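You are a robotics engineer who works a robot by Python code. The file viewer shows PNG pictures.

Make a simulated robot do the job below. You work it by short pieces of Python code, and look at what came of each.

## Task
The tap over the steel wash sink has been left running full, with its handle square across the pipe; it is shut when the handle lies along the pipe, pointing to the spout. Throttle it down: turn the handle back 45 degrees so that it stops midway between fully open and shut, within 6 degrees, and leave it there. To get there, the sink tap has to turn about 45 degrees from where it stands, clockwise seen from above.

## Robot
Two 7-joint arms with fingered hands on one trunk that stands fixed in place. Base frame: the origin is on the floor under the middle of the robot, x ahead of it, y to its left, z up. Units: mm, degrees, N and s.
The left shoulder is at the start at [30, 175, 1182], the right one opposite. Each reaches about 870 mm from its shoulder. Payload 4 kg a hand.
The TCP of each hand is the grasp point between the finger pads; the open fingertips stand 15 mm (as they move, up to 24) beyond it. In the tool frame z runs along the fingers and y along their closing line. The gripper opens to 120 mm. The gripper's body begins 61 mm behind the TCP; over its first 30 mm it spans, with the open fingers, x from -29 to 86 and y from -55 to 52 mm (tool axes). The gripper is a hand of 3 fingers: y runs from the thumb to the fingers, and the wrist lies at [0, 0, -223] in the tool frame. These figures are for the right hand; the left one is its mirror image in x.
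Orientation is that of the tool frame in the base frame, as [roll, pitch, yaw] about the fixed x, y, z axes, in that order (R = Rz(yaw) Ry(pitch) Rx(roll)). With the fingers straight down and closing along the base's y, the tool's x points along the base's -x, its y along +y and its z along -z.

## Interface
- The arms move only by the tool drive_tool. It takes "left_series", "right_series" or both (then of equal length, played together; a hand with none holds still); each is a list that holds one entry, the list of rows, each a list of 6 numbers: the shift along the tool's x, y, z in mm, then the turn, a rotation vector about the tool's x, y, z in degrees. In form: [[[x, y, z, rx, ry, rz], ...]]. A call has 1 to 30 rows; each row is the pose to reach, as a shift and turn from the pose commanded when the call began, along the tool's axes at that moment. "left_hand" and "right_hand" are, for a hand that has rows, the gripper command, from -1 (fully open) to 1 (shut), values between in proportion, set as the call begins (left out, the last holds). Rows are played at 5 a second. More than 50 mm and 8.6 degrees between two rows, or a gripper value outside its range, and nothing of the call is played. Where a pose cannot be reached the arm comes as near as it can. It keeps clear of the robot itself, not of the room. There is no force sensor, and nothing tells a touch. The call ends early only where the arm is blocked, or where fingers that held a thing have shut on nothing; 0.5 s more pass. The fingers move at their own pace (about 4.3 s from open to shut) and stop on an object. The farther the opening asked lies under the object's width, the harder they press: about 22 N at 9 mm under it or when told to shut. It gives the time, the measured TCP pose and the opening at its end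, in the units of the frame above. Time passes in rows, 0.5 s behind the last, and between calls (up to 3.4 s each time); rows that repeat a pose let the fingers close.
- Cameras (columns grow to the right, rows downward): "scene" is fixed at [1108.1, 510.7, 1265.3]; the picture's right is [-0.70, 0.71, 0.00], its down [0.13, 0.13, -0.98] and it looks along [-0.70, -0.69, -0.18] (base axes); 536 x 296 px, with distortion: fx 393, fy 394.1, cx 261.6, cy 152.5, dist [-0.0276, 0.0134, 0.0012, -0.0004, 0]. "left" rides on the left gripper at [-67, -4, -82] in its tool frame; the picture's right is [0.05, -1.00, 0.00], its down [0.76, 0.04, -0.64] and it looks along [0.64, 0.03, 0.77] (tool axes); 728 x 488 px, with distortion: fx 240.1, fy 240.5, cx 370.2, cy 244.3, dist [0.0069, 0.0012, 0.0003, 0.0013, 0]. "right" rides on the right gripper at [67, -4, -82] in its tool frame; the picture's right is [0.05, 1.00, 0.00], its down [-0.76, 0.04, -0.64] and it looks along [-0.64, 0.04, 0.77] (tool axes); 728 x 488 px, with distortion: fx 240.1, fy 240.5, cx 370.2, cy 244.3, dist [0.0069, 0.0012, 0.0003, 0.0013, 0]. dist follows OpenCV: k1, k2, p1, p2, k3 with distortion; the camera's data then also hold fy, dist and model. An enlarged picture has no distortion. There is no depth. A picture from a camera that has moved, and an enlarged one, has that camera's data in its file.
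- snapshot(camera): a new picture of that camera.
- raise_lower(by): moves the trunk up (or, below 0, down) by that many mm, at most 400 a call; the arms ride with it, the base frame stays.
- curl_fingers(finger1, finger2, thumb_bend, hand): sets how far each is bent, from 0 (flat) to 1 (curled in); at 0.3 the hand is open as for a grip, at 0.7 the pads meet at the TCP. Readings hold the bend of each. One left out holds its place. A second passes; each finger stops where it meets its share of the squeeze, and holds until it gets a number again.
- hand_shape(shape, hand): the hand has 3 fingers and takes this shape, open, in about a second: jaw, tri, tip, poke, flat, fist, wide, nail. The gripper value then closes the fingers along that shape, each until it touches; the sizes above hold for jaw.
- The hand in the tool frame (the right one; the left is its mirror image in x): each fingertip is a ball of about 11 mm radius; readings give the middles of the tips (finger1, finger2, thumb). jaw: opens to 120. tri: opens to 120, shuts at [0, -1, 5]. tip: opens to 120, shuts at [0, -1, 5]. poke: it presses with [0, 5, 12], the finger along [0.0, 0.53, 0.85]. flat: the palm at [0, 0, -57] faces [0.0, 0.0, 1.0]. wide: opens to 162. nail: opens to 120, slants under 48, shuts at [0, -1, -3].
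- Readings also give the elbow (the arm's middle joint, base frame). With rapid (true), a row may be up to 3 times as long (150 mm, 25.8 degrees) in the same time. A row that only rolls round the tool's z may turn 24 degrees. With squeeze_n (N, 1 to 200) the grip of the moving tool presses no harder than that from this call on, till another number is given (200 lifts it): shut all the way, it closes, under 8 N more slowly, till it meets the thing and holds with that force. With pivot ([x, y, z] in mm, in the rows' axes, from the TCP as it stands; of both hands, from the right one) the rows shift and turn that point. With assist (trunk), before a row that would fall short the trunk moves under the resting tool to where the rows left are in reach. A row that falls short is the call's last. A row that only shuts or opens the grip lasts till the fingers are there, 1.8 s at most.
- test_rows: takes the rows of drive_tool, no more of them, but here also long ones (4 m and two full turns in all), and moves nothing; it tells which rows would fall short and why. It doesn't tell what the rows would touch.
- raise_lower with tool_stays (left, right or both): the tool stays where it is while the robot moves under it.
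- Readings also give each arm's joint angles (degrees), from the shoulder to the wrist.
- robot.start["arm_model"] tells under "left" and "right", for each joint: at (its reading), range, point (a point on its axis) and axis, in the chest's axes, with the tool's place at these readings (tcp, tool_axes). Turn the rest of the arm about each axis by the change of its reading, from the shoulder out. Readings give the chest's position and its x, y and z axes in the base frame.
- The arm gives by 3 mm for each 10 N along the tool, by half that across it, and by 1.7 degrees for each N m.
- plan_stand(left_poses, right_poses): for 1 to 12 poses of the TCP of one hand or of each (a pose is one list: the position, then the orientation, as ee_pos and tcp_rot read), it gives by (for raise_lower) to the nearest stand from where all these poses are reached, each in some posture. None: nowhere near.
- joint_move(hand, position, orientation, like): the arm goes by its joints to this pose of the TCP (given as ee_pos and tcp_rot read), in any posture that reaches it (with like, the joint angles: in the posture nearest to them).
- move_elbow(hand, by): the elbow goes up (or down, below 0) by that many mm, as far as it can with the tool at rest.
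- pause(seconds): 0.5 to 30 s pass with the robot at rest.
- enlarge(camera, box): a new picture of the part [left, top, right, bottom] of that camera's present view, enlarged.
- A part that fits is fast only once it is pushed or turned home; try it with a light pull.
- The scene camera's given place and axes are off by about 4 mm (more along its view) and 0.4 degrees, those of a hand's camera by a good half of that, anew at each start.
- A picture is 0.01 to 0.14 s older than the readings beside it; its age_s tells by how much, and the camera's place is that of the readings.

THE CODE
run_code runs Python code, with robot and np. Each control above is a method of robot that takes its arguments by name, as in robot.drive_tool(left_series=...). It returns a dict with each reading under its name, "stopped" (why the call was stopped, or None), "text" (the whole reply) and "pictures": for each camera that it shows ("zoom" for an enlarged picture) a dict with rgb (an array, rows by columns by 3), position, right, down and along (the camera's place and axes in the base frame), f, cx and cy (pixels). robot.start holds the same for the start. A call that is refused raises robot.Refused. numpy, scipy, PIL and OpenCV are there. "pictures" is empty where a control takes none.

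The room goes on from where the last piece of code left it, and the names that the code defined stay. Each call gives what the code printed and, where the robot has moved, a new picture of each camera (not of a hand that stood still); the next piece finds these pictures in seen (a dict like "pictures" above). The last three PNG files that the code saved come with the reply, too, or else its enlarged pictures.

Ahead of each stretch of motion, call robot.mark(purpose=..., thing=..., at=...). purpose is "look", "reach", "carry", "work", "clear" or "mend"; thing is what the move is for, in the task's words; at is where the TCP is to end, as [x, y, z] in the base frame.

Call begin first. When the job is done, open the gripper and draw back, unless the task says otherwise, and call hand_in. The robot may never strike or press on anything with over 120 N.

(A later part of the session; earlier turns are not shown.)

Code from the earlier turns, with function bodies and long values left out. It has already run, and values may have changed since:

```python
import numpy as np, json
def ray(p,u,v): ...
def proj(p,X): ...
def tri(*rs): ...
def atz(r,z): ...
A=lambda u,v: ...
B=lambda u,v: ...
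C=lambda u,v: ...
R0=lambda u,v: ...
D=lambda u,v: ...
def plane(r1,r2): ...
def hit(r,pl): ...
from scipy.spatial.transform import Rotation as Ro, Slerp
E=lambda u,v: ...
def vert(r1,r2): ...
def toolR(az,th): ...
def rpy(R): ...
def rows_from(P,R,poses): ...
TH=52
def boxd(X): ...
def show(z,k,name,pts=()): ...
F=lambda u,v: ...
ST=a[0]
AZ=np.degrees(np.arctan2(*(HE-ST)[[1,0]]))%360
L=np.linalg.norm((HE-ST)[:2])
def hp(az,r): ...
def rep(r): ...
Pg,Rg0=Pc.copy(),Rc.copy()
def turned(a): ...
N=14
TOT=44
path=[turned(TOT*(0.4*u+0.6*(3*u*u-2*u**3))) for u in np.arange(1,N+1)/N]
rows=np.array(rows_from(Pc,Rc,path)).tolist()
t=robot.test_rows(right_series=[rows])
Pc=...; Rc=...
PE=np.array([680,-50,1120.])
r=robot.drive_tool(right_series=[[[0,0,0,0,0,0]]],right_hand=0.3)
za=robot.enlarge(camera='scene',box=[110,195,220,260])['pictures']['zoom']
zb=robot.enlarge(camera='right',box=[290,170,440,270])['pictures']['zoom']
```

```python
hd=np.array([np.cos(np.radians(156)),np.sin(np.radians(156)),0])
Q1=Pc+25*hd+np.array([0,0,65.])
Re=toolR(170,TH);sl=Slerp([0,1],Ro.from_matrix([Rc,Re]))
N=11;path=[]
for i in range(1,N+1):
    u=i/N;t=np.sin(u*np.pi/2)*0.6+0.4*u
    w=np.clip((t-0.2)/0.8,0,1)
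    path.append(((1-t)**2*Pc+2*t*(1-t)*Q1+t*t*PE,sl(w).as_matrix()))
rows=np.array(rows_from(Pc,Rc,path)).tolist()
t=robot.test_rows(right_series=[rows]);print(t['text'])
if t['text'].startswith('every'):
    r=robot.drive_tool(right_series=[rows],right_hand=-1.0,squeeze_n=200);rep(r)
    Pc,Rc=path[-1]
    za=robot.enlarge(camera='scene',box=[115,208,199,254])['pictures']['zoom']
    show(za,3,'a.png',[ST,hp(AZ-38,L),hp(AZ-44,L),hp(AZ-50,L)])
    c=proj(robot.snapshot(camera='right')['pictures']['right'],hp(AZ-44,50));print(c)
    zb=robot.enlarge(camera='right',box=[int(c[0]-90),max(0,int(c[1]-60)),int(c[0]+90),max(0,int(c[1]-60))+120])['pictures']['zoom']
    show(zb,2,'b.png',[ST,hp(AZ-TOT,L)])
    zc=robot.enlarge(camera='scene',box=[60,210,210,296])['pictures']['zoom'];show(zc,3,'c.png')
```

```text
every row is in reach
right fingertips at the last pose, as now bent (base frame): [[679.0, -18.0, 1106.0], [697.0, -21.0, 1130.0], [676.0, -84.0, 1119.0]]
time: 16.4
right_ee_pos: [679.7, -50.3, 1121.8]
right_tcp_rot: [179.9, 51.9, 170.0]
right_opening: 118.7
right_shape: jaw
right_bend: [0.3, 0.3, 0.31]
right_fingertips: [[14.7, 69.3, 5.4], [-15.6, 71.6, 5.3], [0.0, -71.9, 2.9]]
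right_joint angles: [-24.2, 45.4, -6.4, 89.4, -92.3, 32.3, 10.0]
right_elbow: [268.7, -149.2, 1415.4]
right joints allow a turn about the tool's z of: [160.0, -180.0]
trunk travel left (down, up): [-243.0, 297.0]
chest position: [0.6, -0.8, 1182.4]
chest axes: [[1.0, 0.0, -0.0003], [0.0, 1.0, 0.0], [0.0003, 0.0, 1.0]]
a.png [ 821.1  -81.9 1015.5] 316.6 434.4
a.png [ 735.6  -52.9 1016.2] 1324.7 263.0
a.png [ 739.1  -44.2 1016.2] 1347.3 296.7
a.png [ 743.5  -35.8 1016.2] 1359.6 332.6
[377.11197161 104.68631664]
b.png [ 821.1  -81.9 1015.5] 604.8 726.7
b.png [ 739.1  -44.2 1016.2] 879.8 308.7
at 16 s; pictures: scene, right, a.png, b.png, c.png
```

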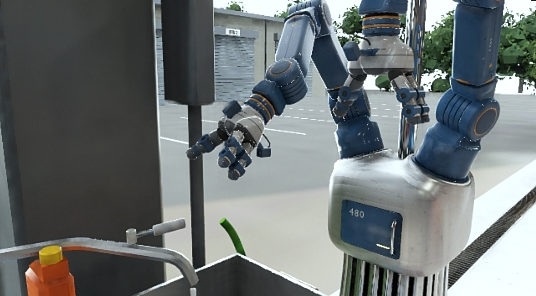

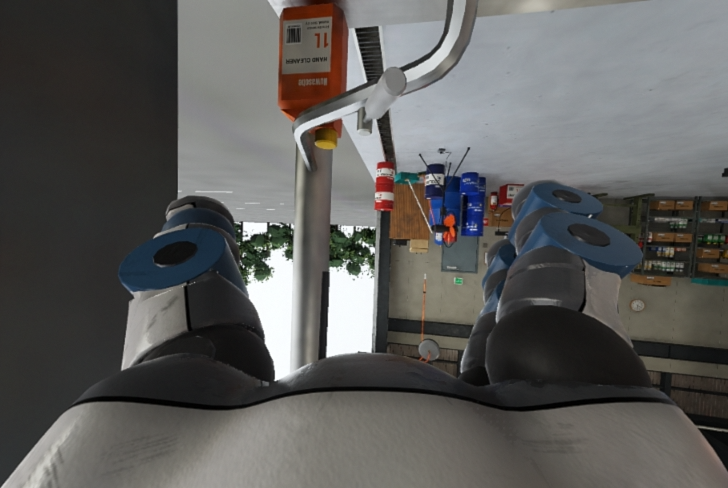

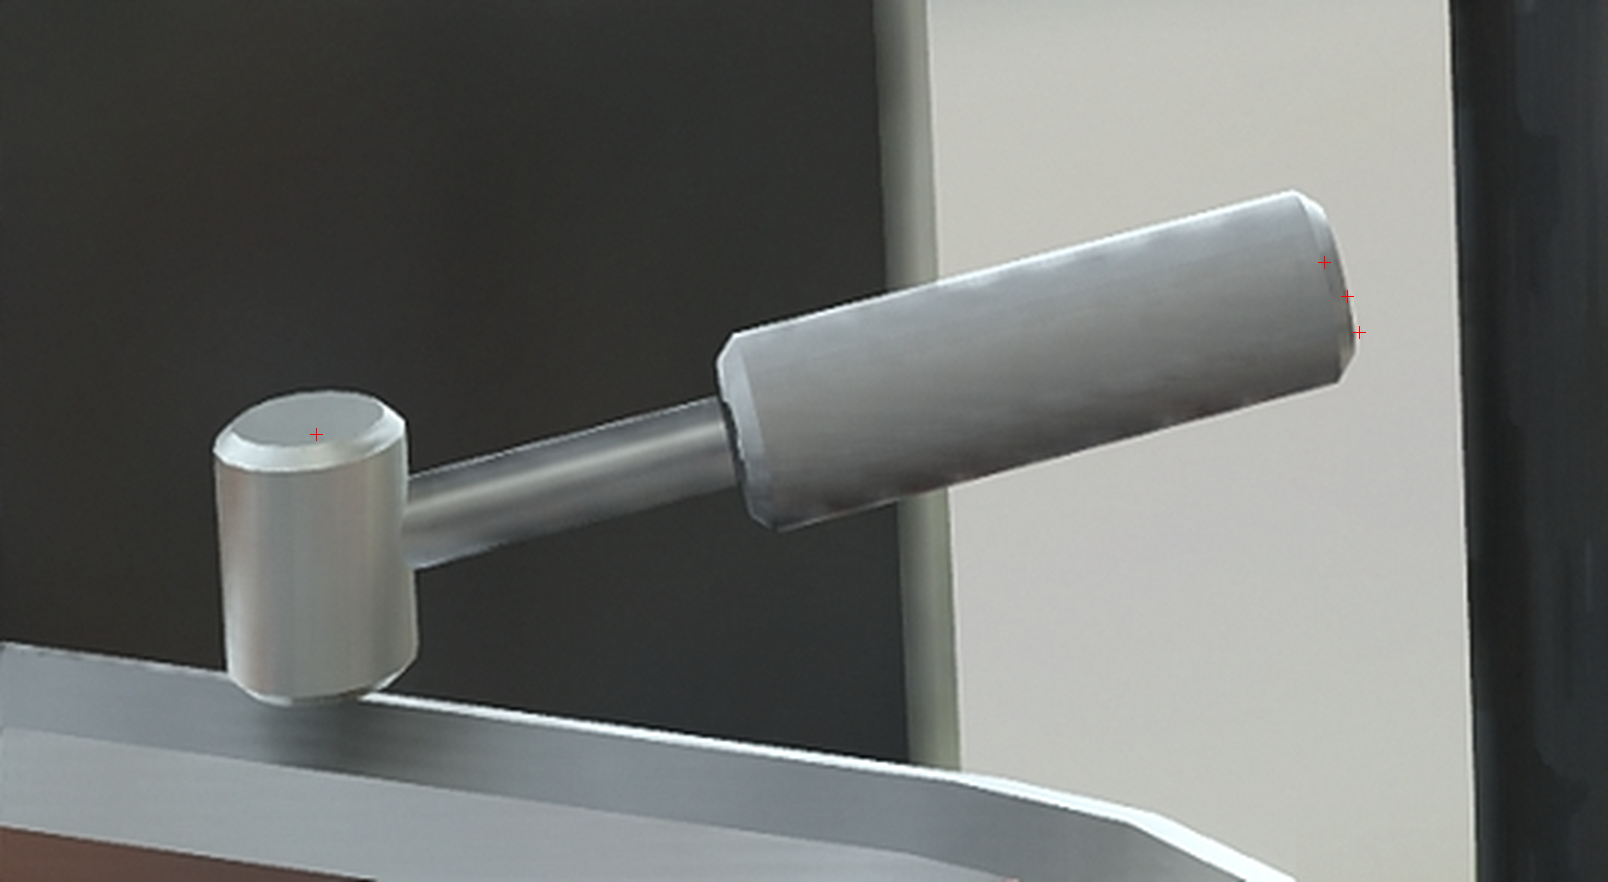

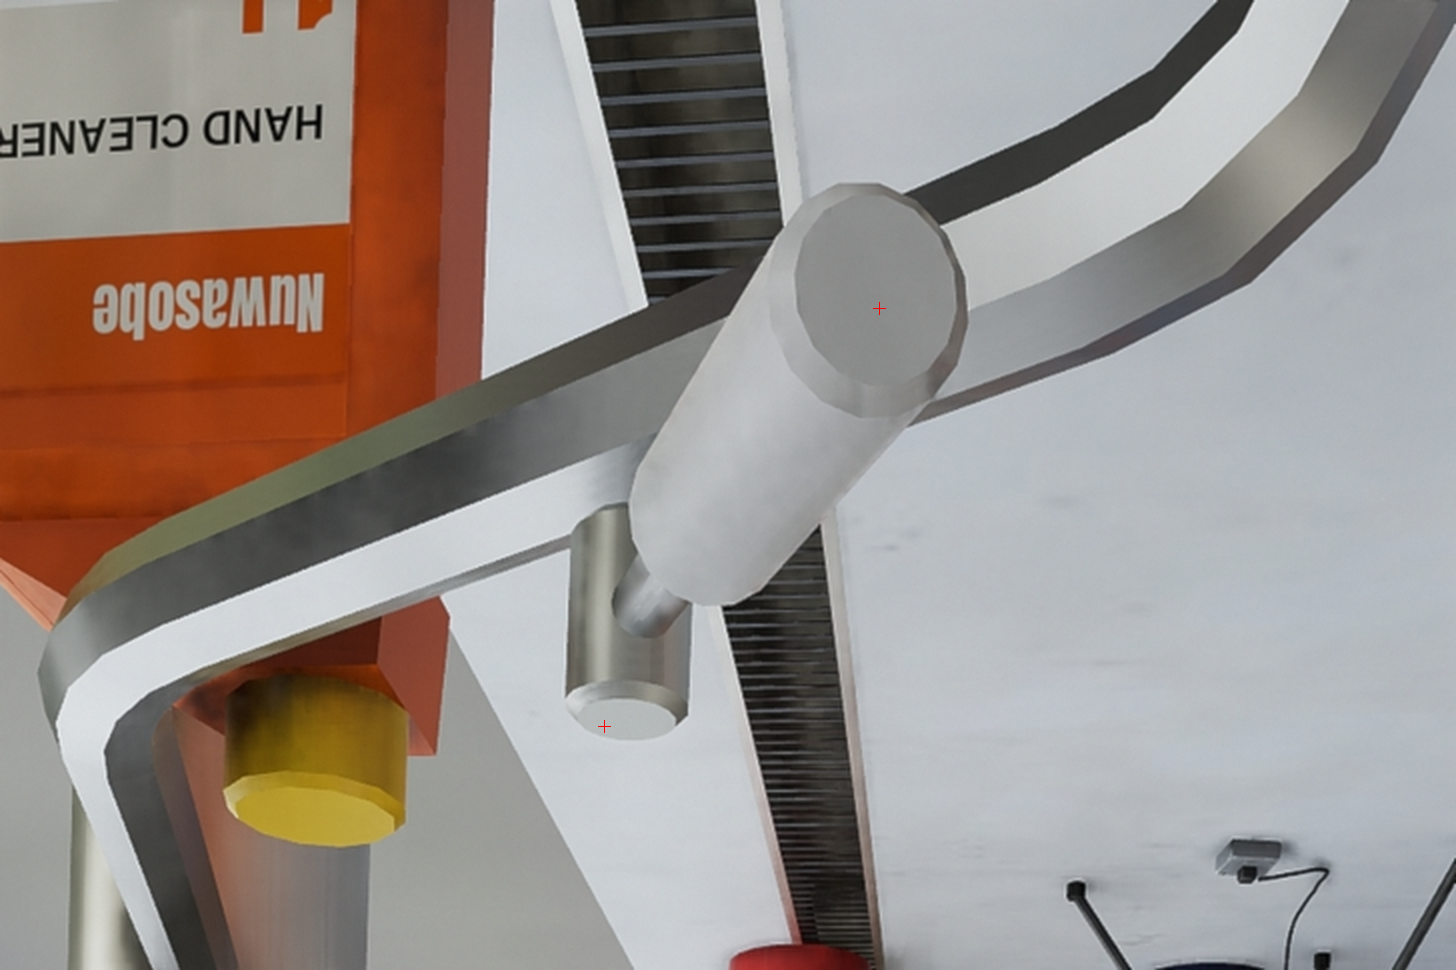

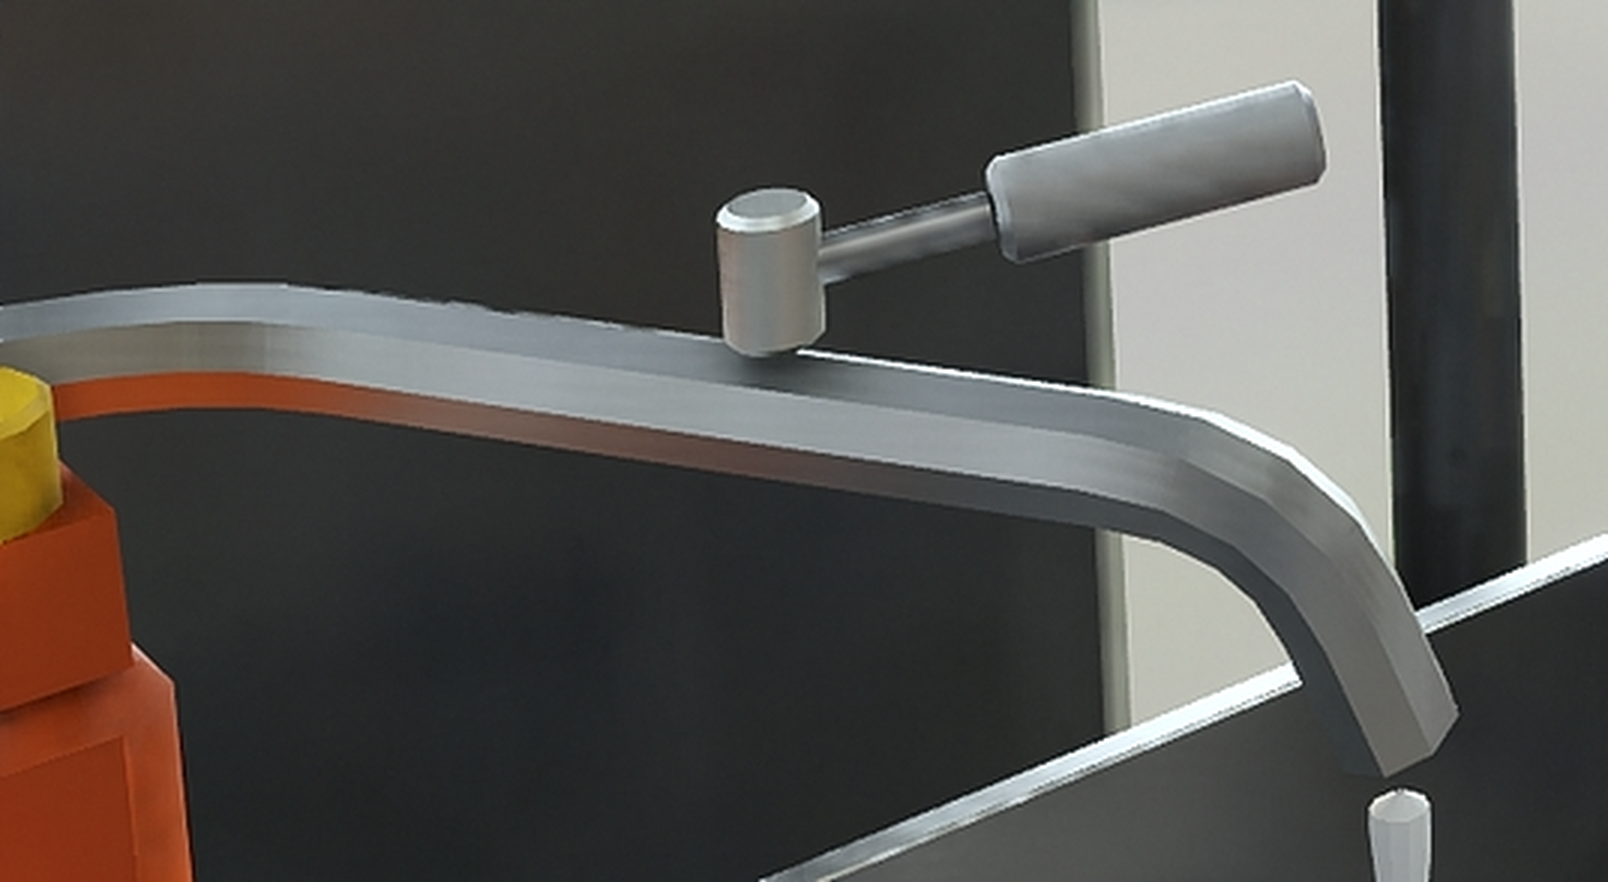

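```python
A2=lambda u,v:ray(za,(u+.5)/3-.5,(v+.5)/3-.5)
B2=lambda u,v:ray(zb,(u+.5)/2-.5,(v+.5)/2-.5)
a=tri(A2(310,420),B2(626,719));b=tri(A2(1336,281),B2(876,289));print(a,b)
d=b[0]-a[0];az=np.degrees(np.arctan2(d[1],d[0]));print(az,AZ-az,np.linalg.norm(d[:2]),d[2])
# scene camera alone, before and after
S=atz(A(443,514),1016.7);e0=atz(A(1108,197),1017.3);e1=atz(A2(1336,281),1017.3)
f=lambda e:np.degrees(np.arctan2(*(e-S)[[1,0]]))%360
print(f(e0),f(e1),f(e0)-f(e1),np.linalg.norm(e0-S),np.linalg.norm(e1-S))
```

```text
(array([ 821.7,  -80.1, 1016. ]), [1.8, 1.8]) (array([ 738.5,  -45.3, 1016.3]), [1.4, 1.4])
157.30194229325247 41.97612112165356 90.18469936746482 0.2999999999999545
199.05879812887025 155.6823631031409 43.376435025729364 90.0373811258412 90.09539388892189
at 16 s; pictures: none, as the robot has not moved
```

Request:
hand_in()

```text
Handed in.
```

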